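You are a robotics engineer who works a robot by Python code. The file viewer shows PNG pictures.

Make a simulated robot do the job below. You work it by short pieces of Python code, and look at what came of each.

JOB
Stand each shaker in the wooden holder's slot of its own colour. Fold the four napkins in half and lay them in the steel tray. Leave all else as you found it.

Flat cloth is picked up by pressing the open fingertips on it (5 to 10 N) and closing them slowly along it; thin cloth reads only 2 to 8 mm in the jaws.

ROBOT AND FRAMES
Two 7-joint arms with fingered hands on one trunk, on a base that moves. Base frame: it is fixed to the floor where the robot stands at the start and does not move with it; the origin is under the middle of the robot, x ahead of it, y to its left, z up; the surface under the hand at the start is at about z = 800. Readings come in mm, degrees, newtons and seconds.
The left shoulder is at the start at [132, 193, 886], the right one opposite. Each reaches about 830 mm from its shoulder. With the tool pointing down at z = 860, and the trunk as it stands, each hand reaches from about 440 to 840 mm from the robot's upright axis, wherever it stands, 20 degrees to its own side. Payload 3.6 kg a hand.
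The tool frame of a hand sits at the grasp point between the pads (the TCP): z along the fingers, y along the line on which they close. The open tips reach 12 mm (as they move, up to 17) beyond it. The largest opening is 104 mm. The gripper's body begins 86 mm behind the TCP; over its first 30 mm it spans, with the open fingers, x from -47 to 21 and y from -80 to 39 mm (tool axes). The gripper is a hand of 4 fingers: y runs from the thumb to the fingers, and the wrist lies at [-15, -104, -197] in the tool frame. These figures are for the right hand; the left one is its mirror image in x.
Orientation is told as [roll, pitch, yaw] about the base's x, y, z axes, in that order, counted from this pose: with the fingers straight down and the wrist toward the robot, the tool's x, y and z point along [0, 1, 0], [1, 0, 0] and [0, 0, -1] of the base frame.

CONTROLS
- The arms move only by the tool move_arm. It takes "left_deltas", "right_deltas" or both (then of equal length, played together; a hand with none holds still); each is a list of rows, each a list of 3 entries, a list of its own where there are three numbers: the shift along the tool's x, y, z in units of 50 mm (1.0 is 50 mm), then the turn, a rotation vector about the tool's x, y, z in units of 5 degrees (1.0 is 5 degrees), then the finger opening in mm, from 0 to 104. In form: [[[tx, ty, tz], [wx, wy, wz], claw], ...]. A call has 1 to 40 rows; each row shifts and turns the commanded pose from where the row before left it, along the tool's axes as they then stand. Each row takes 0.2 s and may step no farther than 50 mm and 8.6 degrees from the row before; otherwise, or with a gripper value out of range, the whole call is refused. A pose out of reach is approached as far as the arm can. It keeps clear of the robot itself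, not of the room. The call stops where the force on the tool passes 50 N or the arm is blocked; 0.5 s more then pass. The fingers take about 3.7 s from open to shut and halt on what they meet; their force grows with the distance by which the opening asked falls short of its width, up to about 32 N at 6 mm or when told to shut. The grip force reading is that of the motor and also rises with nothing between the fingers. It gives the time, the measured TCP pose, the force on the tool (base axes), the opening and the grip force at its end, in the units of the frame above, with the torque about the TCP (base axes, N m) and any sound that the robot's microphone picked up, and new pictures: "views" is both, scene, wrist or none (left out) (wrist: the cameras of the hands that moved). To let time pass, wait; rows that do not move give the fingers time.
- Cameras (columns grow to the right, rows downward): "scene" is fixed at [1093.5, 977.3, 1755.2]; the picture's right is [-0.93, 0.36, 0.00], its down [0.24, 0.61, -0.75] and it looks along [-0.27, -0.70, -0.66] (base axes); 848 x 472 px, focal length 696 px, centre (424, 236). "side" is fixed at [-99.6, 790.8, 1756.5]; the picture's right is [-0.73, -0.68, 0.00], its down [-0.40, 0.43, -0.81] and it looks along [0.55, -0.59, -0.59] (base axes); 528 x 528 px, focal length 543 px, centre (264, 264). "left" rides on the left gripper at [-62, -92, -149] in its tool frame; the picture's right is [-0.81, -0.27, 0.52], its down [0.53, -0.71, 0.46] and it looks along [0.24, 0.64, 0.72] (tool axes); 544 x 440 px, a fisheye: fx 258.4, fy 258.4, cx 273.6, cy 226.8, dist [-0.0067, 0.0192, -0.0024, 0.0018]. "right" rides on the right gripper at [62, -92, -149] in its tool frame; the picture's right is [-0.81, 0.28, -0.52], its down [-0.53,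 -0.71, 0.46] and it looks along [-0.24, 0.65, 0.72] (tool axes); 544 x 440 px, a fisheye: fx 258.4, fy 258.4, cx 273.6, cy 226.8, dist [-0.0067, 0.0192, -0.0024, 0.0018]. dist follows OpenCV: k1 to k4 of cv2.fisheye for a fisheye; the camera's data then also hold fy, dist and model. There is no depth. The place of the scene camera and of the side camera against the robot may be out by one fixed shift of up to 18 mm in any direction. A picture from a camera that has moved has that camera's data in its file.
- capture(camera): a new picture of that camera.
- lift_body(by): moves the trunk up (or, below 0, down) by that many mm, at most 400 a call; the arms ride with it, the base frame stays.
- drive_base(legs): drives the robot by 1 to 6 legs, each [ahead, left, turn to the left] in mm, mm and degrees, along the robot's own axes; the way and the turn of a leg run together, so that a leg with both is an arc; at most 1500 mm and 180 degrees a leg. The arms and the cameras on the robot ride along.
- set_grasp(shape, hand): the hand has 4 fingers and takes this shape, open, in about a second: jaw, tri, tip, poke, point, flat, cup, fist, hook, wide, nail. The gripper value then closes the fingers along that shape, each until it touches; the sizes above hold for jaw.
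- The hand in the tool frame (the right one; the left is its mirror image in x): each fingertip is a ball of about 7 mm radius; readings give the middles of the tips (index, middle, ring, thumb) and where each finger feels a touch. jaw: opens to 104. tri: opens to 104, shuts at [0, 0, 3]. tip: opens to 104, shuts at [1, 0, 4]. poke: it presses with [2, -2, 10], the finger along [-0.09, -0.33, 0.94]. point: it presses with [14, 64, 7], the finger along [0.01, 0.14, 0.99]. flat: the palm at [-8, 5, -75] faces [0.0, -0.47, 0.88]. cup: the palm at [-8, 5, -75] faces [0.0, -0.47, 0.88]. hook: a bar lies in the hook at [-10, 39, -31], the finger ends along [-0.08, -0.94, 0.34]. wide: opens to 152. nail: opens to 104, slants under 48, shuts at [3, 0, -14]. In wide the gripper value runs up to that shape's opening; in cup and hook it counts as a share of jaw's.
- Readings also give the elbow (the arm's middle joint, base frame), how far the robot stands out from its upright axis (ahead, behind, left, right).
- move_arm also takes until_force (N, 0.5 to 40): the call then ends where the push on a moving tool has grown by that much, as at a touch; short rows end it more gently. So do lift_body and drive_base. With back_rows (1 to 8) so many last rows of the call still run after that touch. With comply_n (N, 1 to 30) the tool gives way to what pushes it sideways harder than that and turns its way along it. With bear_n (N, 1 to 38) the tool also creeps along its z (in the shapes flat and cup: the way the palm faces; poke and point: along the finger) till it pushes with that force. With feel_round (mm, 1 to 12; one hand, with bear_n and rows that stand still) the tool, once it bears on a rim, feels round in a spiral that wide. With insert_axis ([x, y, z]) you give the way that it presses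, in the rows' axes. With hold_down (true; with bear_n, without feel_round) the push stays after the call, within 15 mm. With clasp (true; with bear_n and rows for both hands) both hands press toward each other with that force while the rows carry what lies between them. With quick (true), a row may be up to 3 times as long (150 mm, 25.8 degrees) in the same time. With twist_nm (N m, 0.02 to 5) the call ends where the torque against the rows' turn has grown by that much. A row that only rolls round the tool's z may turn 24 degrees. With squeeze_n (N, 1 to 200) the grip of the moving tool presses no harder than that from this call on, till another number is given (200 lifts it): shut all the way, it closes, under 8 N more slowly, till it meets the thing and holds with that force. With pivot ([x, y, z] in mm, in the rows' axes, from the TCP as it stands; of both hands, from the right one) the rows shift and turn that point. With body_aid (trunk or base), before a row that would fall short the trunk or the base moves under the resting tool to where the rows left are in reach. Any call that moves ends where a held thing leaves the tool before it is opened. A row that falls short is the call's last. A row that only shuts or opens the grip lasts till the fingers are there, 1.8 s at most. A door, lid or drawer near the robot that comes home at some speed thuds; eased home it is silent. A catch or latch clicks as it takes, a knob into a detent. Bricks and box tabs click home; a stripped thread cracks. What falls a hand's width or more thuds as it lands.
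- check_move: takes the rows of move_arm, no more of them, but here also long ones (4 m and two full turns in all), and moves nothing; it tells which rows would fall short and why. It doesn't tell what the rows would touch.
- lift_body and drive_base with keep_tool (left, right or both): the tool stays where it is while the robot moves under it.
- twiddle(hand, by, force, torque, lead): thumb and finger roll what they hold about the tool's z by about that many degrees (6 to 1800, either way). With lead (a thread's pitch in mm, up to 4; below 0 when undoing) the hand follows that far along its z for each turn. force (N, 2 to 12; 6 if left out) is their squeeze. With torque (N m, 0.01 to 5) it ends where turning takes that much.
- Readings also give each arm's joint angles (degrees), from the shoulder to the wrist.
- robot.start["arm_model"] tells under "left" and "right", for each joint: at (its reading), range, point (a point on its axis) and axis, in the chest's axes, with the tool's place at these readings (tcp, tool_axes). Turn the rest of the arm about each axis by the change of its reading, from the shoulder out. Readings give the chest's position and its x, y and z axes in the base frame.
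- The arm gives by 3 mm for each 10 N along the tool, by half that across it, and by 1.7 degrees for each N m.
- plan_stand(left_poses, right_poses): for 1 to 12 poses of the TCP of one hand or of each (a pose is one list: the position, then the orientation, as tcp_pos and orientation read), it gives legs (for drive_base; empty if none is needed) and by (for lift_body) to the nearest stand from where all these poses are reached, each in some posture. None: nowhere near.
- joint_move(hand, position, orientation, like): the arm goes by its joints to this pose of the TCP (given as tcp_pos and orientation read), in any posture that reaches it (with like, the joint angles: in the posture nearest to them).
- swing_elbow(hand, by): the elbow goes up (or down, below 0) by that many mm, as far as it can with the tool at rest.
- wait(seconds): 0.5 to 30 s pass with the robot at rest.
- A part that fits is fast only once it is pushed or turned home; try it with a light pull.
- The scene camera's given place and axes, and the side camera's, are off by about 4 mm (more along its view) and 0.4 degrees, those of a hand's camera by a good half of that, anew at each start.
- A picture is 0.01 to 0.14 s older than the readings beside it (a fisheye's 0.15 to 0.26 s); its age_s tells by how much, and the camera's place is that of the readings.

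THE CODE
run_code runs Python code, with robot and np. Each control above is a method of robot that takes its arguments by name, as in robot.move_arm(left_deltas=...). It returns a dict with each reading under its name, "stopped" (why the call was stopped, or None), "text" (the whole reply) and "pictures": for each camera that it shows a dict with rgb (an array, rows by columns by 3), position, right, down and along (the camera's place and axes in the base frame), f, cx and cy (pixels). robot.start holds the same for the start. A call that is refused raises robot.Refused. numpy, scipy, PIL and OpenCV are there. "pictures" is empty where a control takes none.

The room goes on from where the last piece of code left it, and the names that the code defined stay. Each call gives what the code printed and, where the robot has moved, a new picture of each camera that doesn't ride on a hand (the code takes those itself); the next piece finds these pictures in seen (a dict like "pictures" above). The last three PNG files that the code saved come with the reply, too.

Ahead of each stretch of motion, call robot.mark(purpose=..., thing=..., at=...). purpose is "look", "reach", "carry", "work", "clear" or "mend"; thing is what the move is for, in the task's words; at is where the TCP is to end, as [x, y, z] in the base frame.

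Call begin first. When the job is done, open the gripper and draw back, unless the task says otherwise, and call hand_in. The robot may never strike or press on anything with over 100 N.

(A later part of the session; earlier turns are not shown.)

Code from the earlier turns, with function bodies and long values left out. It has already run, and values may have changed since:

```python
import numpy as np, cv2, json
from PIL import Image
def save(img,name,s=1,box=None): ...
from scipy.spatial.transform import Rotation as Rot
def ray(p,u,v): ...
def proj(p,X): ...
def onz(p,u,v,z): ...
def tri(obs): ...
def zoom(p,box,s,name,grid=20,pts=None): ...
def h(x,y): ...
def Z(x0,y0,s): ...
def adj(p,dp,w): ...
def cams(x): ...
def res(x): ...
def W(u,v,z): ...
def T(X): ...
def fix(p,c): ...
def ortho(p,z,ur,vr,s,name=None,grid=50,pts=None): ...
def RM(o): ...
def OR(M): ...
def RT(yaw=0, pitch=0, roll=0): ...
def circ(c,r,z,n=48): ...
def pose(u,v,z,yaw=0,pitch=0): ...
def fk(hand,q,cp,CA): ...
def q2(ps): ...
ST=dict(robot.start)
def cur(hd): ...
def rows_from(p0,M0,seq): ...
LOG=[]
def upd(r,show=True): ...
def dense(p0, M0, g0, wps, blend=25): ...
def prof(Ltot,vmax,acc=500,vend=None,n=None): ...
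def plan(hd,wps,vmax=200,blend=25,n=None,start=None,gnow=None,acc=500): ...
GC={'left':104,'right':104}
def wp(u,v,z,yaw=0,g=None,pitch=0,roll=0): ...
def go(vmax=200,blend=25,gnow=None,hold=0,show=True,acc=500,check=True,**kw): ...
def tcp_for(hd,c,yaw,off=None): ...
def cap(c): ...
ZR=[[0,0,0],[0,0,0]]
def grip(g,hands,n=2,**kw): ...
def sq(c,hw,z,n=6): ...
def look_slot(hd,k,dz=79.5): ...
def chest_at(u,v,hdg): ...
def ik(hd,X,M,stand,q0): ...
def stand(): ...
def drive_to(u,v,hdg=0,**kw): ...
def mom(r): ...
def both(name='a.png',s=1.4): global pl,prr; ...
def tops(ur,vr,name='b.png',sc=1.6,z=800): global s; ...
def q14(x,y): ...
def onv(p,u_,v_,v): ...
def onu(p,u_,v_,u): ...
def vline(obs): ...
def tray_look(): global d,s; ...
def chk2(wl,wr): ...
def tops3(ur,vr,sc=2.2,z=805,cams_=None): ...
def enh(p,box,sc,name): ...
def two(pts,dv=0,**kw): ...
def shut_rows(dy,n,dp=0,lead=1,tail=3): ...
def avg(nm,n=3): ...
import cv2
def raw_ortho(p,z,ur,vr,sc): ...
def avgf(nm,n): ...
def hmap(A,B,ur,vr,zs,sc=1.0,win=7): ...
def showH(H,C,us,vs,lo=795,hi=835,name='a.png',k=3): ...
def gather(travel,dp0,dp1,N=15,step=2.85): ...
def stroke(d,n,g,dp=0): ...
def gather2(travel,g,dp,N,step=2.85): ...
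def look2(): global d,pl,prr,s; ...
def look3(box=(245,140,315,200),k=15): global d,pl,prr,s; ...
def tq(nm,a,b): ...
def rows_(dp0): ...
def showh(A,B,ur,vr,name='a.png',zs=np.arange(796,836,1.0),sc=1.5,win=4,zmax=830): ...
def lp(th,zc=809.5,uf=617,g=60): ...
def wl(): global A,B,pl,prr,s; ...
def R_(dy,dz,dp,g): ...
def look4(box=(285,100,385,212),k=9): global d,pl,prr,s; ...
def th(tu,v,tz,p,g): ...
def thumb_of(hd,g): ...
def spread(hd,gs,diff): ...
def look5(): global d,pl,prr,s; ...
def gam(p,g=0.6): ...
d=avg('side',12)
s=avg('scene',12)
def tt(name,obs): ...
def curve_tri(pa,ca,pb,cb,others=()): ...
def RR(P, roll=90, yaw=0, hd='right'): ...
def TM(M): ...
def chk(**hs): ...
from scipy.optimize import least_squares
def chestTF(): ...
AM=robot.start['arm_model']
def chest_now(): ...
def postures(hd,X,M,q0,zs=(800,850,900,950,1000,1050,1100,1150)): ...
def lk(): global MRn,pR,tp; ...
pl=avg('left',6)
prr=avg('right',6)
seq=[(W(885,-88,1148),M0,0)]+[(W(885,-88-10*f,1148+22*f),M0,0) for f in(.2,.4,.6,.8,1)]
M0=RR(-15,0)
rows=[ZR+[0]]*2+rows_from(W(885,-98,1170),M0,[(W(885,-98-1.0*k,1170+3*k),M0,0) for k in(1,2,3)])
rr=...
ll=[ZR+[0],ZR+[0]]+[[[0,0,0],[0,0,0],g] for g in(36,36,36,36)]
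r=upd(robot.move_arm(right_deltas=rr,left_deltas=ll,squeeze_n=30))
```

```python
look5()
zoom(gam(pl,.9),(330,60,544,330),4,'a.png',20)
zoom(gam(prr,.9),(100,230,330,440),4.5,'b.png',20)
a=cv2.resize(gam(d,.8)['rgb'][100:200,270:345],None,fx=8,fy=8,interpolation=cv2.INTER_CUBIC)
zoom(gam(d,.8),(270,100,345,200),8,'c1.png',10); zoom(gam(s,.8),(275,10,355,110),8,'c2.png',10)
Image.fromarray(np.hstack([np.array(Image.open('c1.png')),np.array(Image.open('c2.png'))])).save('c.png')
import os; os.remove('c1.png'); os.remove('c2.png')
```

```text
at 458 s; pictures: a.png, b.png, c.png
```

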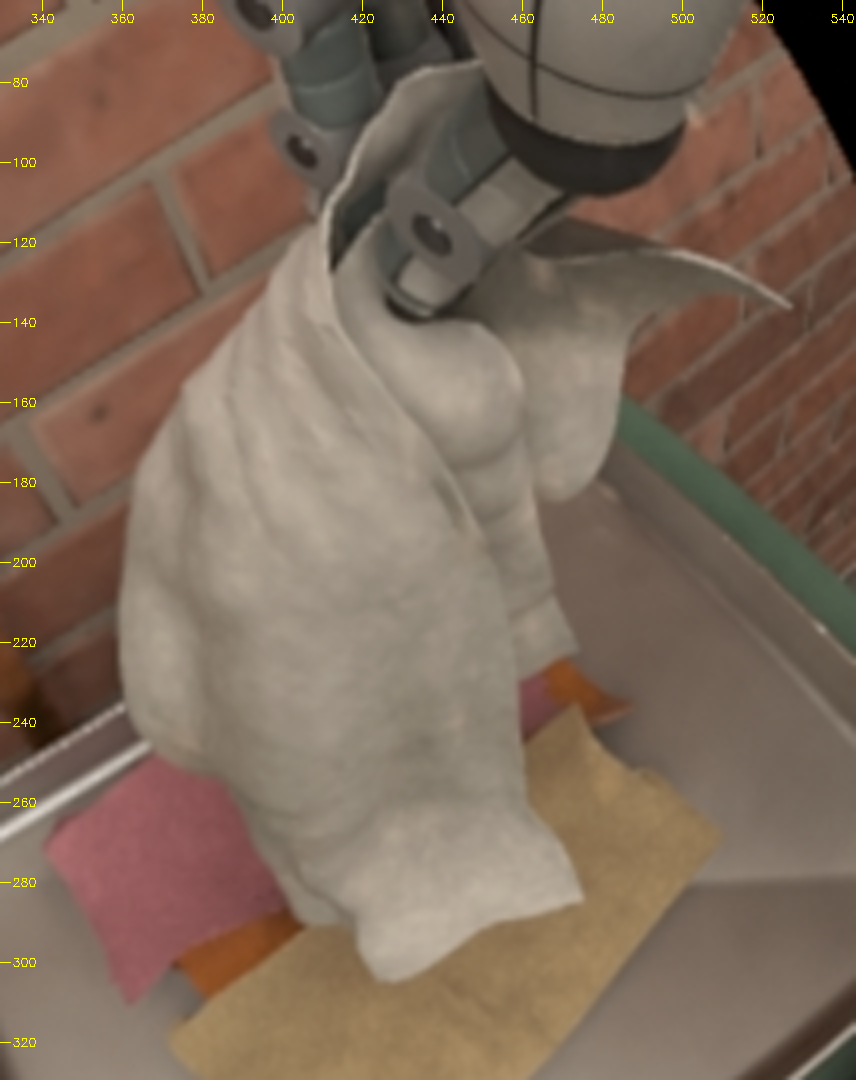

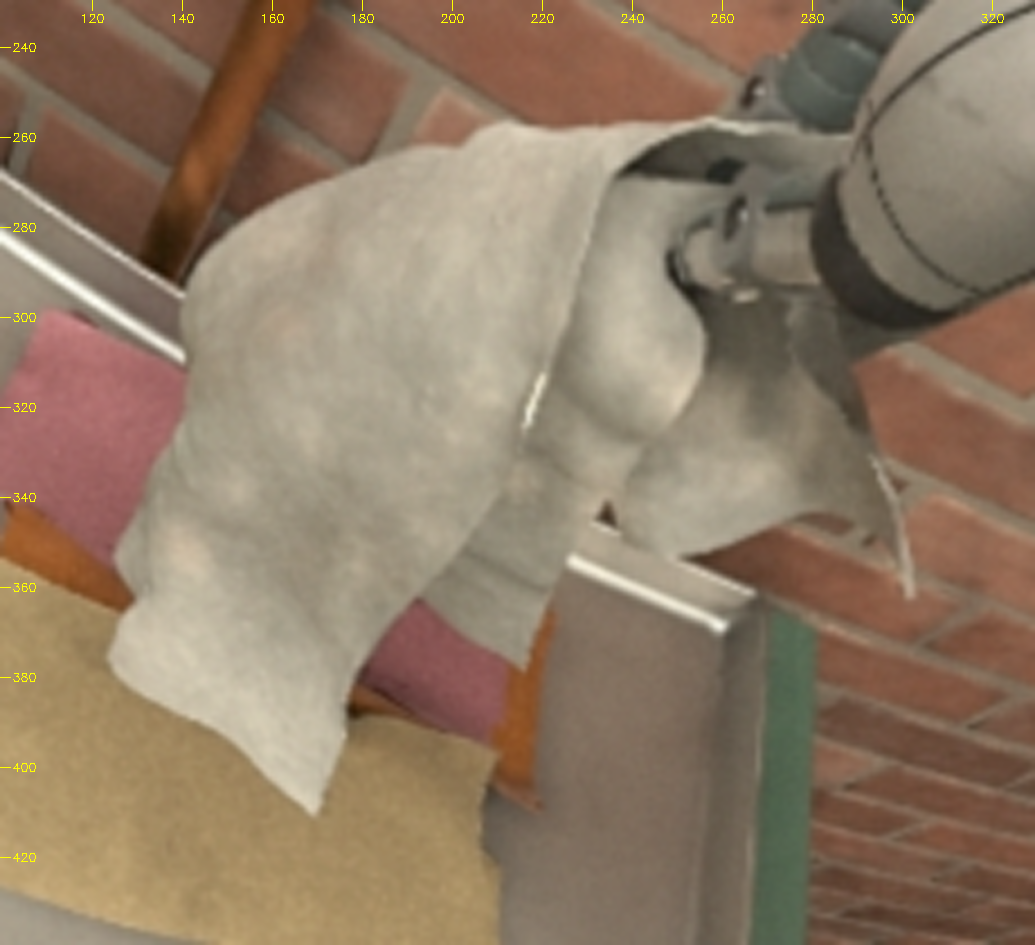

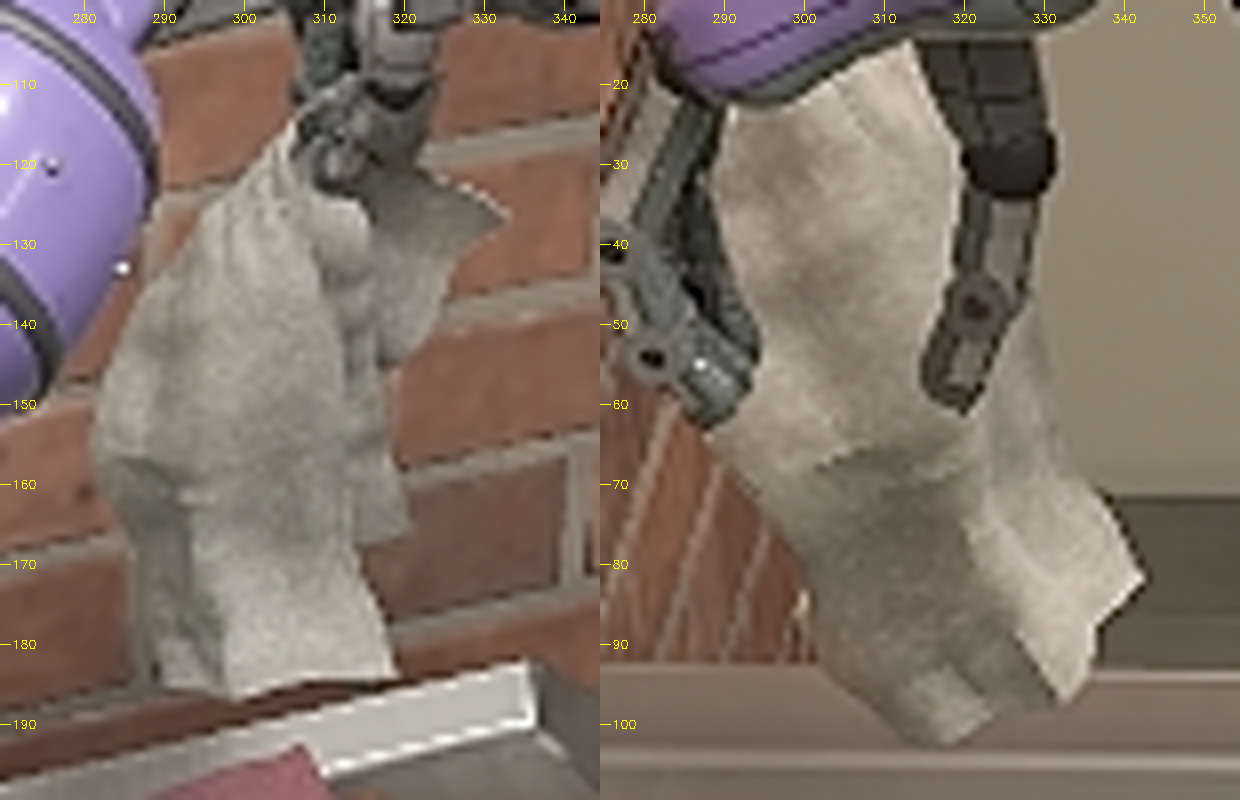

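```python
TL=tt('TL',[(pl,475,284.5),(prr,170,410.5),(d,319,184),(s,342.5,81.5)])
BL=tt('BL',[(pl,473.5,222),(prr,216,378),(d,320.5,166)])
print('top edge'); E1=curve_tri(prr,[(170,410.5),(176.5,393),(178,382),(186,369),(200,356),(216,325)],pl,[(475,284.5),(470,272),(461,260),(459,235),(457,215),(450,195),(438,172),(420,150)],(d,s))
print('left edge'); E2=curve_tri(prr,[(170,410.5),(160,401),(148,391),(135,385),(124,376),(130,362),(125,353)],pl,[(475,284.5),(463,288),(450,292),(438,300),(427,305),(419,297),(417,291),(405,289)],(d,s))
print(ST['right_joint angles'])
```

```text
TL [842.5 -63.  990.1] [[0.1, -2.0], [-2.2, -0.8], [0.6, -0.2], [0.4, 0.4]]
BL [ 891.6  -95.7 1019.1] [[-0.5, -1.2], [-2.3, -0.7], [0.9, -0.0]]
top edge
(170, 410.5) -> [854.3 -74.2 953.5] err 0.4 [473. 280.] [[320.0, 192.0], [339.0, 94.0]]
(176.5, 393) -> [873.5 -71.2 971.8] err 0.2 [464. 264.] [[316.0, 184.0], [330.0, 87.0]]
(178, 382) -> [ 867.8  -58.2 1018.6] err 0.3 [461. 256.] [[314.0, 172.0], [330.0, 71.0]]
(186, 369) -> [ 865.3  -52.1 1060. ] err 0.1 [460. 242.] [[314.0, 160.0], [329.0, 55.0]]
(200, 356) -> [ 874.3  -56.3 1078.7] err 0.3 [458. 221.] [[314.0, 152.0], [325.0, 45.0]]
(216, 325) -> [ 878.1  -48.1 1125.6] err 0.3 [446. 188.] [[312.0, 137.0], [321.0, 26.0]]
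left edge
(170, 410.5) -> [843.7 -65.7 982.6] err 4.5 [475. 284.] [[320.0, 186.0], [343.0, 84.0]]
(160, 401) -> [ 832.   -43.  1038.8] err 0.3 [471. 286.] [[316.0, 172.0], [346.0, 66.0]]
(148, 391) -> [ 838.7  -30.6 1031.3] err 0.2 [456. 290.] [[311.0, 174.0], [342.0, 72.0]]
(135, 385) -> [ 845.8  -18.9 1010. ] err 0.2 [441. 298.] [[306.0, 180.0], [339.0, 84.0]]
(124, 376) -> [869.2  -6.6 954.7] err 0.2 [423. 301.] [[298.0, 195.0], [329.0, 109.0]]
(130, 362) -> [ 819.1   -2.1 1121. ] err 0.2 [444. 296.] [[307.0, 149.0], [348.0, 38.0]]
(125, 353) -> [ 814.6    2.9 1139.2] err 0.2 [442. 297.] [[307.0, 144.0], [349.0, 31.0]]
[155.2, 23.9, -76.9, 83.6, -118.6, 85.7, -122.8]
at 458 s; pictures: none, as the robot has not moved
```

```python
def RL(P,roll=84,yaw=0): return RR(P,roll,yaw,'left')
print(TM(RL(-70)))
for (u,v,z,yw,pt) in ((925,-30,1225,-25,-50),(925,-60,1225,-35,-45),(925,-30,1225,-45,-35),(930,0,1220,-20,-55)):
    print('---',u,v,z,yw,pt); postures('right',W(u,v,z),RT(yw,pt),ST['right_joint angles'],zs=(1100,1200,1300))
for (u,v,z,P) in ((895,0,1060,-70),(895,0,1060,-85),(895,40,1060,-85),(895,-40,1060,-70)):
    print('--- left',u,v,z,P); postures('left',W(u,v,z),RL(P),ST['left_joint angles'],zs=(1000,1100,1200))
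```

```text
[[-0.   0.1 -1. ]
 [ 0.3  0.9  0.1]
 [ 0.9 -0.3 -0. ]]
--- 925 -30 1225 -25 -50
  ze 1100 err 0.1 q [149, 6, -75, 76, -162, 102, -110] el [ 634. -205. 1161.] wr [ 721.   49. 1272.]
  ze 1200 err 0.0 q [158, 7, -89, 76, -148, 98, -101] el [ 614. -210. 1200.] wr [ 721.   49. 1272.]
  ze 1300 err 0.0 q [168, 6, -103, 76, -135, 92, -93] el [ 586. -205. 1237.] wr [ 721.   49. 1272.]
--- 925 -60 1225 -35 -45
  ze 1100 err 0.1 q [150, 3, -74, 67, -162, 108, -112] el [ 631. -187. 1167.] wr [ 742.   50. 1291.]
  ze 1200 err 0.0 q [158, 4, -88, 67, -147, 104, -104] el [ 614. -193. 1200.] wr [ 742.   50. 1291.]
  ze 1300 err 0.0 q [168, 3, -104, 67, -130, 97, -96] el [ 587. -188. 1236.] wr [ 742.   50. 1291.]
--- 925 -30 1225 -45 -35
  ze 1100 err 0.2 q [156, -19, -70, 26, -162, 103, -117] el [ 592.  -75. 1184.] wr [ 774.  100. 1327.]
  ze 1200 err 0.0 q [162, -18, -96, 25, -133, 100, -111] el [ 582.  -77. 1200.] wr [ 774.  100. 1327.]
  ze 1300 err 0.5 q [168, -20, -120, 26, -107, 95, -108] el [ 571.  -73. 1213.] wr [ 773.   99. 1326.]
--- 930 0 1220 -20 -55
  ze 1100 err 0.1 q [150, 5, -81, 79, -162, 97, -105] el [ 633. -203. 1164.] wr [ 717.   62. 1248.]
  ze 1200 err 0.0 q [159, 6, -93, 79, -151, 94, -97] el [ 614. -205. 1200.] wr [ 717.   62. 1248.]
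  ze 1300 err 0.0 q [168, 4, -106, 79, -139, 88, -88] el [ 587. -197. 1236.] wr [ 717.   62. 1248.]
--- left 895 0 1060 -70
  ze 1000 err 0.0 q [119, 19, -81, 111, -9, -108, 164] el [ 652.  257. 1000.] wr [ 674.  -29. 1042.]
  ze 1100 err 0.3 q [124, 19, -86, 111, -4, -108, 170] el [ 653.  259. 1025.] wr [ 674.  -29. 1042.]
  ze 1200 err 0.6 q [124, 19, -86, 111, -3, -108, 170] el [ 653.  259. 1026.] wr [ 674.  -29. 1042.]
--- left 895 0 1060 -85
  ze 1000 err 0.3 q [103, 4, -65, 99, -37, -113, 146] el [642. 177. 922.] wr [ 690.  -85. 1036.]
  ze 1100 err 0.7 q [103, 4, -65, 99, -37, -113, 146] el [642. 178. 923.] wr [ 690.  -84. 1036.]
  ze 1200 err 1.1 q [103, 4, -65, 99, -36, -113, 146] el [642. 178. 924.] wr [ 690.  -84. 1036.]
--- left 895 40 1060 -85
  ze 1000 err 0.4 q [103, 11, -65, 105, -33, -113, 146] el [641. 218. 924.] wr [ 690.  -45. 1036.]
  ze 1100 err 0.8 q [103, 11, -65, 105, -33, -113, 146] el [641. 218. 925.] wr [ 690.  -44. 1036.]
  ze 1200 err 1.3 q [104, 11, -65, 105, -33, -113, 147] el [641. 219. 925.] wr [ 690.  -44. 1036.]
--- left 895 -40 1060 -70
  ze 1000 err 0.0 q [119, 11, -81, 105, -10, -109, 164] el [ 659.  217. 1000.] wr [ 674.  -69. 1042.]
  ze 1100 err 0.3 q [124, 12, -87, 105, -4, -110, 170] el [ 660.  220. 1026.] wr [ 674.  -69. 1042.]
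  ze 1200 err 0.6 q [125, 12, -87, 105, -4, -110, 170] el [ 660.  220. 1026.] wr [ 674.  -69. 1042.]
at 458 s; pictures: none, as the robot has not moved
```

```python
L_=[(W(850,110,1120),RL(-35,42),40),(W(805,40,1100),RL(-65,82),44)]
R2=[(W(925,-35,1252),RT(-25,-50),0)]
c=chk(left=L_,right=R2)
postures('left',W(805,40,1100),RL(-65,82),ST['left_joint angles'],zs=(1000,1100))
postures('left',W(890,10,1090),RL(-65,82),ST['left_joint angles'],zs=(1000,1100))
c=chk(left=L_+[(W(890,10,1090),RL(-65,82),44)],right=R2)
```

```text
16 every row is in reach
left fingertips at the last pose, as now bent (base frame): [[785.0, -240.0, 1109.0], [786.0, -238.0, 1092.0], [785.0, -232.0, 1076.0], [748.0, -274.0, 1097.0]]
right fingertips at the last pose, as now bent (base frame): [[857.0, -367.0, 1251.0], [842.0, -377.0, 1249.0], [829.0, -387.0, 1252.0], [849.0, -363.0, 1240.0]]
  ze 1000 err 0.8 q [100, 19, -54, 135, -20, -113, 132] el [629. 263. 917.] wr [ 583.   32. 1083.]
  ze 1100 err 1.8 q [101, 20, -55, 135, -19, -113, 133] el [629. 267. 920.] wr [ 583.   32. 1083.]
  ze 1000 err 0.0 q [118, 23, -74, 116, -6, -102, 156] el [ 645.  280. 1000.] wr [ 667.    1. 1074.]
  ze 1100 err 0.1 q [132, 25, -88, 116, 4, -103, 170] el [ 643.  289. 1062.] wr [ 667.    1. 1074.]
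19 every row is in reach
left fingertips at the last pose, as now bent (base frame): [[853.0, -299.0, 1099.0], [854.0, -297.0, 1082.0], [853.0, -291.0, 1066.0], [816.0, -332.0, 1087.0]]
right fingertips at the last pose, as now bent (base frame): [[857.0, -367.0, 1251.0], [842.0, -377.0, 1250.0], [829.0, -387.0, 1252.0], [849.0, -363.0, 1241.0]]
at 458 s; pictures: scene, side
```

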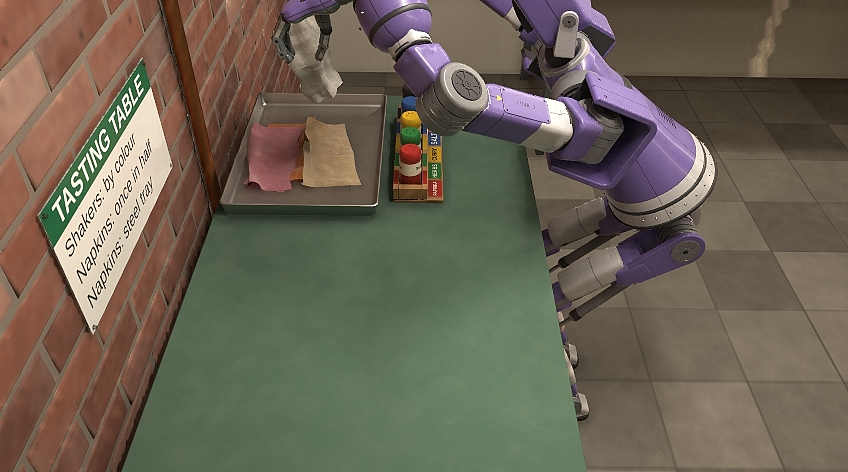

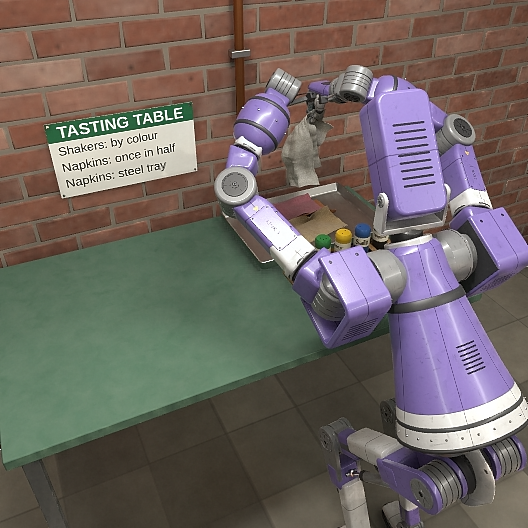

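```python
L_=[(W(860,112,1122),RL(-22,35),40),(W(835,85,1105),RL(-48,74),44)]
postures('left',W(835,85,1105),RL(-48,74),ST['left_joint angles'],zs=(1000,1100))
robot.mark(purpose='reach',thing='white napkin, its free lower corner',at=W(835,85,1105).tolist())
r=go(left=L_,right=R2,vmax=170,blend=50,hold=2)
r=upd(robot.wait(seconds=2),False)
def lk2(bs=(260,10,380,130),bd=(250,80,360,200)):
    look5()
    zoom(gam(d,.8),bd,7,'c1.png',10); zoom(gam(s,.8),bs,7,'c2.png',10)
    A_,B_=np.array(Image.open('c1.png')),np.array(Image.open('c2.png')); h_=min(len(A_),len(B_))
    Image.fromarray(np.hstack([A_[:h_],B_[:h_]])).save('c.png'); os.remove('c1.png'); os.remove('c2.png')
lk2()
```

```text
ze 1000 err 0.0 q [114, 50, -59, 135, 14, -81, 143] el [ 567.  406. 1000.] wr [ 619.  141. 1106.]
  ze 1100 err 0.0 q [146, 54, -95, 135, 17, -76, 164] el [ 543.  421. 1100.] wr [ 619.  141. 1106.]
t 462.1 stopped: None
  left T [ 834.2   84.6 1105.2] rpy [-79.1 -12.   46.8] w 42.8 gf 0.0 F [0.4 0.7 1.1] q [110, 48, -55, 136, 14, -82, 140] el [569.5 401.1 987. ]
  right T [ 924.7  -35.1 1251.9] rpy [  0.2 -50.  -25.5] w 0.0 gf 30.3 F [0.  0.5 0.1] q [161, 6, -89, 72, -146, 96, -104] el [ 605.5 -206.  1213. ]
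at 464 s; pictures: scene, side, a.png, c.png
```

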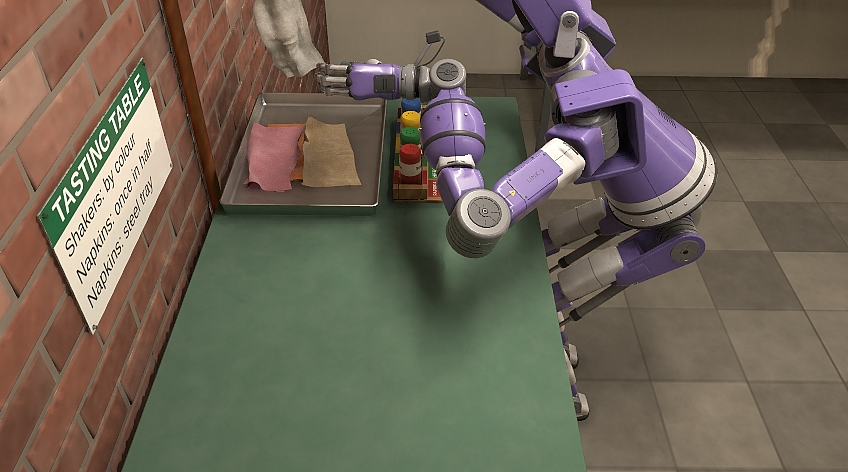

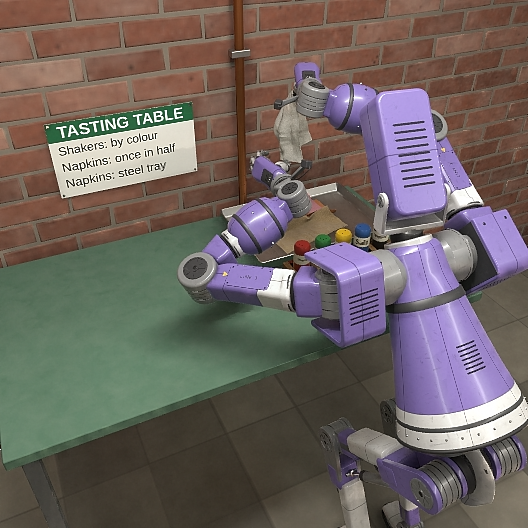

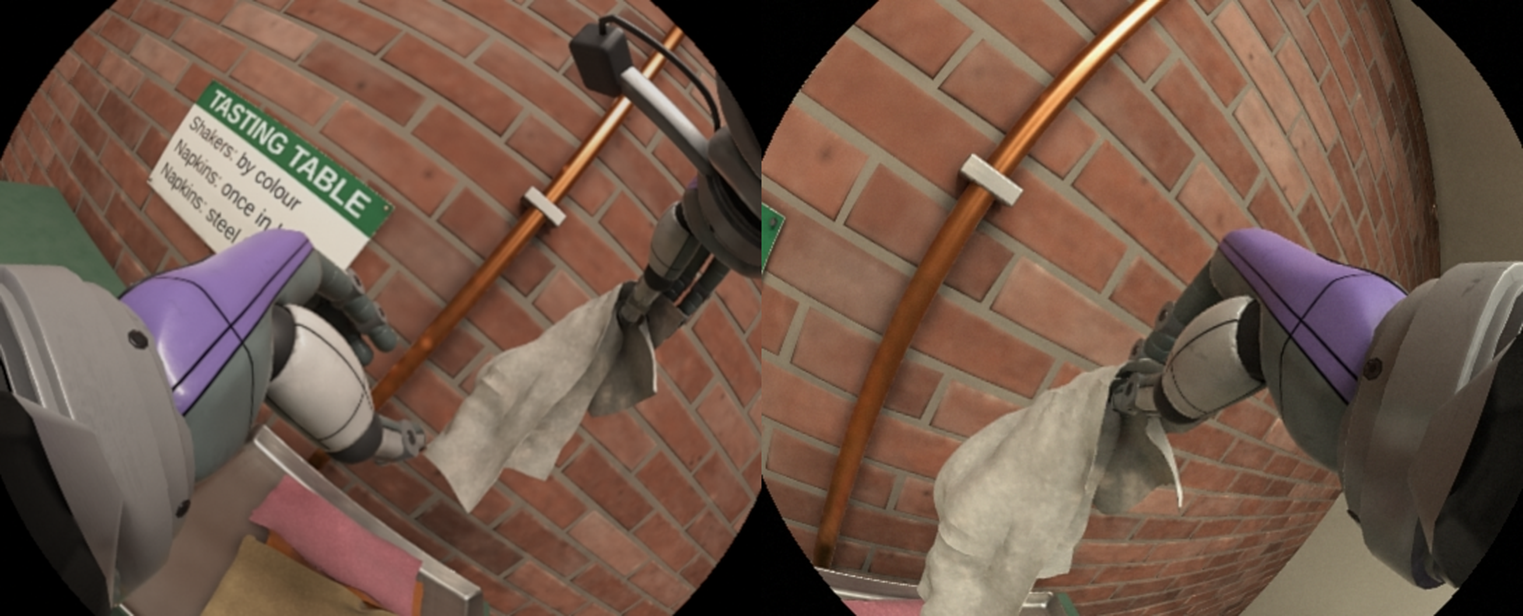

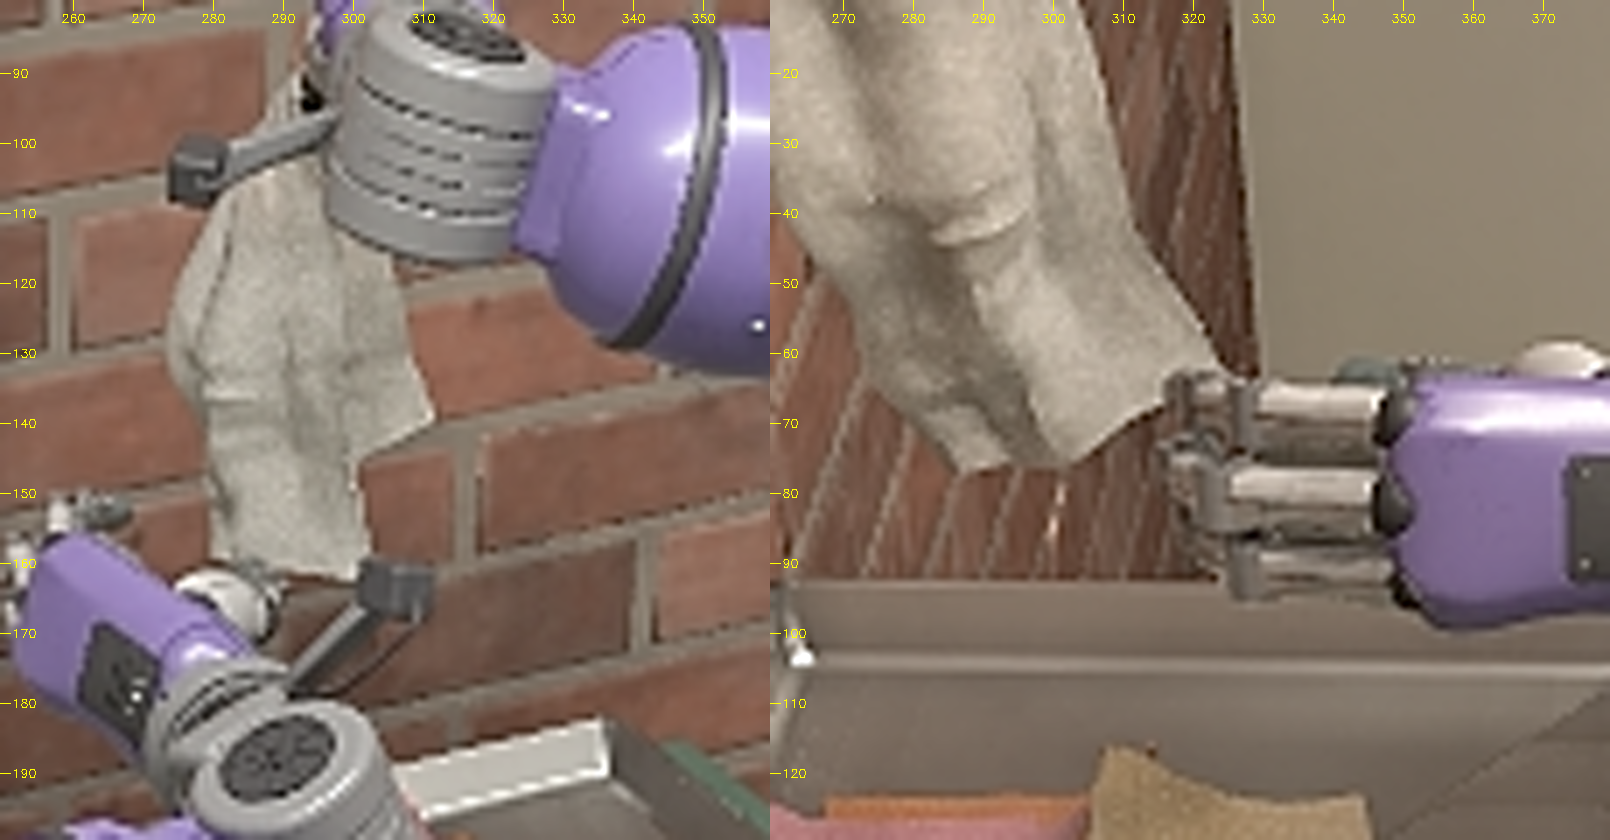

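```python
zoom(gam(pl,.85),(280,180,490,385),5,'a.png',10)
TL=tt('TL',[(pl,335,367),(d,303,163),(s,325,63)])
BL=tt('BL',[(pl,391,343),(d,311.5,139)])
print('top edge'); E1=curve_tri(pl,[(335,367),(346,353),(357,340),(368,322),(388,300),(410,265)],s,[(325,63),(318,52),(312,43),(308,27),(304,10),(301,0)],(d,))
print('left edge'); E2=curve_tri(pl,[(335,367),(326,353),(316,339),(304,325)],s,[(325,63),(315,68),(308,72),(302,76),(298,75),(287,77)],(d,))
```

```text
TL [ 871.7  -22.  1055.1] [[-1.6, -0.0], [0.5, -0.7], [0.1, 0.4]]
BL [ 920.2  -74.7 1097.7] [[-0.7, -0.7], [0.4, 0.0]]
top edge
(335, 367) -> [ 872.3  -23.6 1055.9] err 0.0 [325.  63.] [[304.0, 162.0]]
(346, 353) -> [ 880.   -23.1 1071.7] err 0.0 [320.  56.] [[303.0, 156.0]]
(357, 340) -> [ 888.2  -24.2 1086.6] err 0.0 [316.  49.] [[302.0, 150.0]]
(368, 322) -> [ 895.1  -20.7 1106.4] err 0.2 [311.  40.] [[300.0, 143.0]]
(388, 300) -> [ 899.2  -20.4 1135.7] err 0.3 [308.  27.] [[300.0, 133.0]]
(410, 265) -> [ 902.4  -12.6 1175.3] err 0.1 [304.   9.] [[297.0, 119.0]]
left edge
(335, 367) -> [ 872.   -23.3 1055.7] err 0.6 [325.  63.] [[304.0, 162.0]]
(326, 353) -> [ 877.    -6.9 1059.9] err 0.0 [321.  65.] [[298.0, 161.0]]
(316, 339) -> [ 889.5    6.8 1059.1] err 0.0 [315.  68.] [[292.0, 161.0]]
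(304, 325) -> [ 905.6   21.7 1055.3] err 0.0 [306.  73.] [[285.0, 160.0]]
at 464 s; pictures: a.png
```

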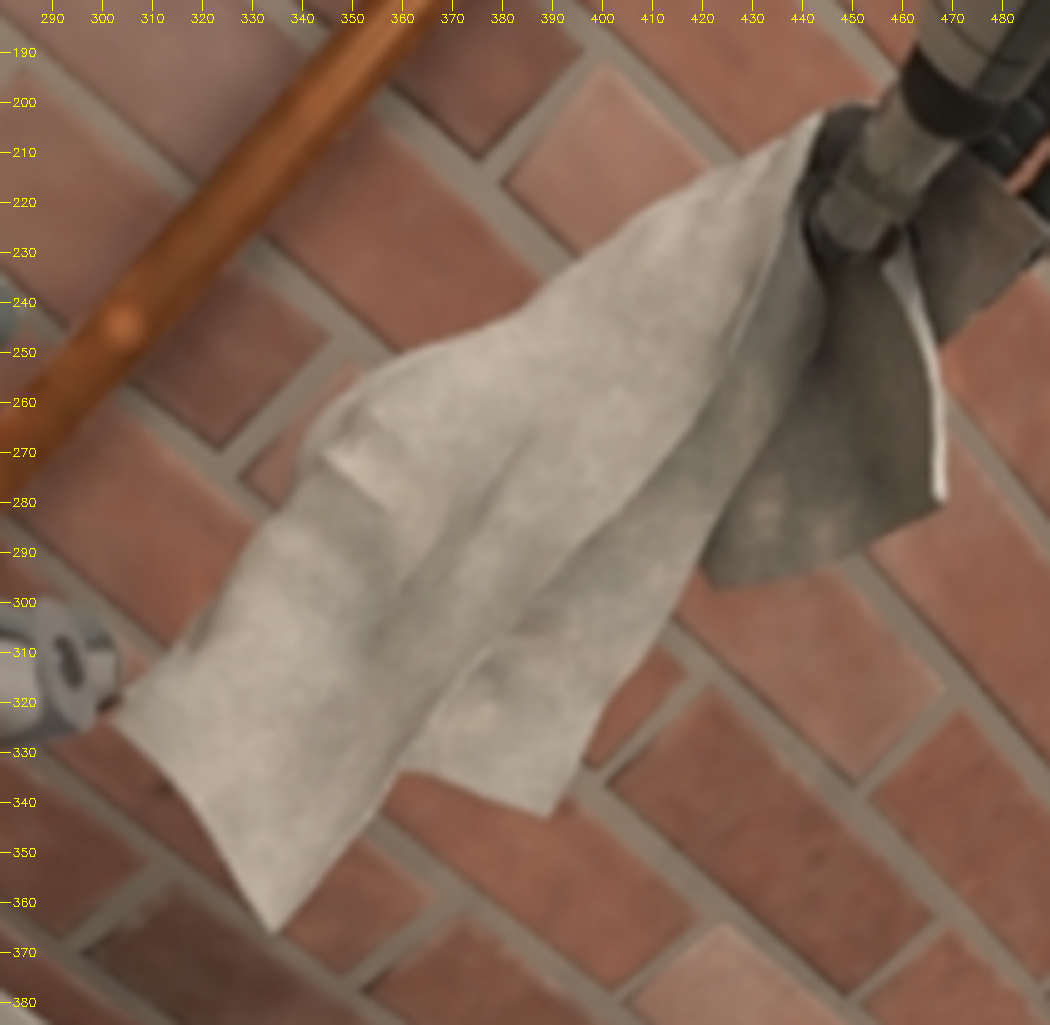

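```python
def ikm(hd,X,M,q0,mg=6,zel=None):
    cp,CA=chest_now(); rg=np.array(AM[hd]['range']); q0=np.array(q0,float)
    def f(q):
        x,m,pp=fk(hd,q,cp,CA)
        return np.r_[(x-X),Rot.from_matrix(m@M.T).as_rotvec(degrees=True)*5,(q-q0)*0.004,(pp[3,2]-zel)*.01 if zel else 0]
    s_=least_squares(f,np.clip(q0,rg[:,0]+mg+1,rg[:,1]-mg-1),bounds=(rg[:,0]+mg,rg[:,1]-mg),max_nfev=60)
    pp=fk(hd,s_.x,cp,CA)[2]
    return np.linalg.norm(s_.fun[:6]),s_.x,np.round(T(pp[3])),np.round(T(pp[5]))
qL=ST['left_joint angles']; qR=ST['right_joint angles']
for u in(930,990,1040):
  for v in(-90,-30,40):
    out=[]
    for yw in(-35,-45,-55,-65,-75):
        ok=[pt for pt in(-25,-40,-55,-70) if ikm('right',W(u,v,1240),RT(yw,pt),qR)[0]<1]
        out.append((yw,ok))
    print('R',u,v,out)
for u in(900,960,1010):
  for v in(-60,0,60):
    out=[]
    for P in(-80,-90,-100,-110):
        e,q,el,wr=ikm('left',W(u,v,1075),RL(P,70),qL,zel=1050)
        out.append((P,round(e),el.tolist()) if e<1 else (P,'x'))
    print('L',u,v,out)
```

```text
R 930 -90 [(-35, [-25, -40, -55, -70]), (-45, [-40, -55, -70]), (-55, [-40, -55, -70]), (-65, [-70]), (-75, [])]
R 930 -30 [(-35, [-40, -55, -70]), (-45, [-55, -70]), (-55, []), (-65, []), (-75, [])]
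R 930 40 [(-35, [-55, -70]), (-45, []), (-55, []), (-65, []), (-75, [])]
R 990 -90 [(-35, [-40, -55, -70]), (-45, [-55, -70]), (-55, []), (-65, []), (-75, [])]
R 990 -30 [(-35, [-55, -70]), (-45, []), (-55, []), (-65, []), (-75, [])]
R 990 40 [(-35, []), (-45, []), (-55, []), (-65, []), (-75, [])]
R 1040 -90 [(-35, [-55, -70]), (-45, []), (-55, []), (-65, []), (-75, [])]
R 1040 -30 [(-35, []), (-45, []), (-55, []), (-65, []), (-75, [])]
R 1040 40 [(-35, []), (-45, []), (-55, []), (-65, []), (-75, [])]
L 900 -60 [(-80, 0, [650.0, 155.0, 953.0]), (-90, 0, [635.0, 112.0, 929.0]), (-100, 0, [620.0, 71.0, 924.0]), (-110, 'x')]
L 900 0 [(-80, 0, [650.0, 215.0, 952.0]), (-90, 0, [640.0, 168.0, 918.0]), (-100, 0, [629.0, 127.0, 905.0]), (-110, 0, [618.0, 87.0, 905.0])]
L 900 60 [(-80, 0, [641.0, 280.0, 975.0]), (-90, 0, [637.0, 228.0, 919.0]), (-100, 0, [631.0, 185.0, 898.0]), (-110, 0, [625.0, 144.0, 891.0])]
L 960 -60 [(-80, 0, [661.0, 157.0, 1043.0]), (-90, 0, [655.0, 115.0, 1032.0]), (-100, 0, [638.0, 66.0, 1004.0]), (-110, 'x')]
L 960 0 [(-80, 0, [660.0, 217.0, 1029.0]), (-90, 0, [661.0, 177.0, 1007.0]), (-100, 0, [651.0, 130.0, 970.0]), (-110, 0, [637.0, 79.0, 970.0])]
L 960 60 [(-80, 0, [649.0, 273.0, 1047.0]), (-90, 0, [657.0, 237.0, 1020.0]), (-100, 0, [654.0, 190.0, 962.0]), (-110, 0, [647.0, 141.0, 947.0])]
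L 1010 -60 [(-80, 0, [658.0, 134.0, 1047.0]), (-90, 0, [645.0, 83.0, 1040.0]), (-100, 'x'), (-110, 'x')]
L 1010 0 [(-80, 0, [662.0, 196.0, 1024.0]), (-90, 0, [660.0, 152.0, 1044.0]), (-100, 0, [651.0, 100.0, 1028.0]), (-110, 'x')]
L 1010 60 [(-80, 0, [655.0, 252.0, 1043.0]), (-90, 0, [661.0, 213.0, 1044.0]), (-100, 0, [662.0, 168.0, 1031.0]), (-110, 0, [653.0, 111.0, 1015.0])]
at 464 s; pictures: none, as the robot has not moved
```

```python
seen_=set()
for L in LOG:
    if 'chest position' in L and 'robot x, y, heading' in L:
        x,y,a=L['robot x, y, heading']; c=np.array(L['chest position'])-[x,y,0]
        ca,sa=np.cos(np.radians(a)),np.sin(np.radians(a))
        key=(int(round((c[0]*ca+c[1]*sa)/5)*5),int(round(c[2]/5)*5),round(L['chest axes'][0][2],2))
        if key not in seen_: seen_.add(key); print(key,L['time'])
print(robot.start['chest position'],robot.start['chest axes'])
```

```text
(80, 1045, -0.59) 2.6
(80, 1050, -0.59) 8.3
(75, 1050, -0.59) 43.0
(75, 1045, -0.59) 316.1
[117.9, -0.0, 900.1] [[0.7209, 0.0, -0.693], [0.0, 1.0, 0.0], [0.693, 0.0, 0.7209]]
at 464 s; pictures: none, as the robot has not moved
```

```python
robot.mark(purpose='reach',thing='white napkin, its free lower corner',at=W(835,85,1215).tolist())
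r=upd(robot.lift_body(by=110)); print(r['text'][-300:]); print(T(ST['chest position']),ST['chest axes'])
qL=ST['left_joint angles']; qR=ST['right_joint angles']
zR=T(ST['right_tcp_pos'])[2]
for u in(930,950,970):
  for v in(-90,-60,-30):
    out=[]
    for yw in(-35,-45,-55):
        ok=[pt for pt in(-40,-50,-60) if ikm('right',W(u,v,zR),RT(yw,pt),qR)[0]<1]
        out.append((yw,ok))
    print('R',u,v,out)
for u in(860,900,930):
  for v in(-60,-30,0):
    out=[]
    for P in(-80,-90,-100):
        e,q,el,wr=ikm('left',W(u,v,zR-175),RL(P,70),qL)
        out.append((P,round(e),el.tolist()) if e<1 else (P,'x'))
    print('L',u,v,out)
```

```text
t 466.3 stopped: None
  left T [ 834.9   85.5 1213.4] rpy [-79.3 -11.9  46.8] w 42.8 gf 0.3 F [0.2 0.6 0.9] q [77, 13, -16, 132, 3, -86, 94] el [572.3 244.5 947. ]
  right T [ 925.3  -35.5 1361.2] rpy [  0.  -49.9 -25.3] w 0.0 gf 30.9 F [-0.3  0.7  0. ] q [162, 4, -101, 66, -136, 88, -100] el [ 570.3 -192.8 1339. ]
]
right_elbow: [462.0, -386.0, 1339.0]
trunk travel left (down, up): [-371.0, 165.0]
robot x, y, heading: [236.3, -101.0, -21.3]
stands out: [690.0, 270.0, 320.0, 260.0]
chest position: [289.3, -121.5, 1147.4]
chest axes: [[0.8039, -0.3129, -0.5057], [0.3627, 0.9319, 0.0], [0.4713, -0.1834, 0.8627]]
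[ 313.7   -8.7 1147.4] [[0.8039, -0.3129, -0.5057], [0.3627, 0.9319, 0.0], [0.4713, -0.1834, 0.8627]]
R 930 -90 [(-35, [-40, -50, -60]), (-45, [-40, -50, -60]), (-55, [-60])]
R 930 -60 [(-35, [-40, -50, -60]), (-45, [-50, -60]), (-55, [])]
R 930 -30 [(-35, [-40, -50, -60]), (-45, [-60]), (-55, [])]
R 950 -90 [(-35, [-40, -50, -60]), (-45, [-50, -60]), (-55, [])]
R 950 -60 [(-35, [-40, -50, -60]), (-45, [-60]), (-55, [])]
R 950 -30 [(-35, [-50, -60]), (-45, []), (-55, [])]
R 970 -90 [(-35, [-40, -50, -60]), (-45, [-50, -60]), (-55, [])]
R 970 -60 [(-35, [-50, -60]), (-45, [-60]), (-55, [])]
R 970 -30 [(-35, [-50, -60]), (-45, []), (-55, [])]
L 860 -60 [(-80, 0, [593.0, 111.0, 981.0]), (-90, 0, [597.0, 93.0, 998.0]), (-100, 1, [595.0, 69.0, 1013.0])]
L 860 -30 [(-80, 0, [591.0, 131.0, 970.0]), (-90, 0, [598.0, 117.0, 988.0]), (-100, 0, [593.0, 88.0, 995.0])]
L 860 0 [(-80, 0, [588.0, 153.0, 961.0]), (-90, 0, [595.0, 138.0, 975.0]), (-100, 0, [597.0, 115.0, 987.0])]
L 900 -60 [(-80, 0, [601.0, 111.0, 996.0]), (-90, 0, [605.0, 92.0, 1017.0]), (-100, 0, [607.0, 68.0, 1043.0])]
L 900 -30 [(-80, 0, [598.0, 129.0, 982.0]), (-90, 0, [603.0, 111.0, 999.0]), (-100, 0, [610.0, 93.0, 1026.0])]
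L 900 0 [(-80, 0, [596.0, 152.0, 973.0]), (-90, 0, [599.0, 130.0, 984.0]), (-100, 0, [605.0, 111.0, 1004.0])]
L 930 -60 [(-80, 0, [605.0, 106.0, 1006.0]), (-90, 0, [609.0, 87.0, 1031.0]), (-100, 0, [616.0, 66.0, 1079.0])]
L 930 -30 [(-80, 0, [602.0, 124.0, 991.0]), (-90, 0, [607.0, 106.0, 1011.0]), (-100, 0, [613.0, 85.0, 1042.0])]
L 930 0 [(-80, 0, [602.0, 149.0, 984.0]), (-90, 0, [605.0, 125.0, 996.0]), (-100, 0, [609.0, 102.0, 1017.0])]
at 467 s; pictures: scene, side
```

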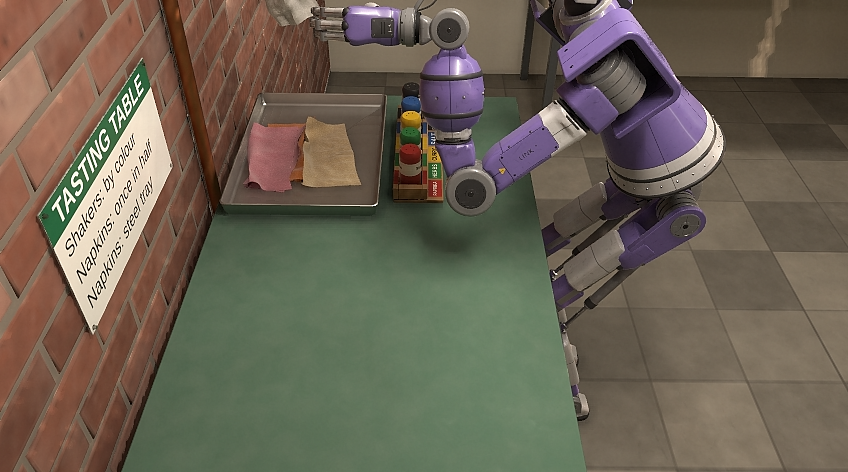

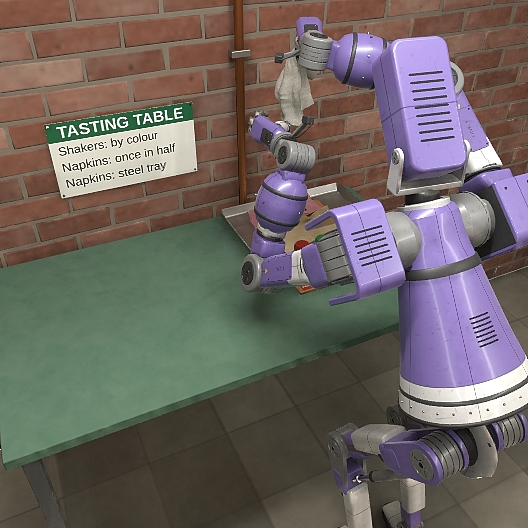

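```python
L_=[(W(838,20,1205),RL(-68,72),48),(W(845,-40,1198),RL(-86,70),50)]
R2=[(W(944,-80,1364),RT(-45,-53),0)]
c=chk(left=L_,right=R2)
robot.mark(purpose='reach',thing='white napkin, its free lower corner',at=W(845,-40,1198).tolist())
r=go(left=L_,right=R2,vmax=150,blend=40,hold=2)
r=upd(robot.wait(seconds=1.5),False)
lk2((260,0,380,100),(260,70,370,170))
zoom(gam(pl,.85),(220,150,450,385),4.5,'b.png',10)
```

```text
8 every row is in reach
left fingertips at the last pose, as now bent (base frame): [[787.0, -322.0, 1215.0], [789.0, -317.0, 1199.0], [788.0, -310.0, 1183.0], [763.0, -370.0, 1189.0]]
right fingertips at the last pose, as now bent (base frame): [[858.0, -417.0, 1364.0], [840.0, -422.0, 1362.0], [825.0, -427.0, 1365.0], [853.0, -411.0, 1354.0]]
t 469.4 stopped: None
  left T [ 844.   -41.3 1199.5] rpy [-88.7 -20.   85.7] w 48.3 gf 0.0 F [1.3 0.8 0.9] q [95, -4, -63, 99, -51, -110, 124] el [ 616.3  133.9 1018. ]
  right T [ 943.7  -80.2 1365.3] rpy [ -0.1 -53.2 -44.6] w 0.0 gf 30.6 F [-0.3  0.4 -0.1] q [156, -8, -103, 42, -145, 95, -105] el [ 582.9 -131.1 1310. ]
at 471 s; pictures: scene, side, a.png, c.png, b.png
```

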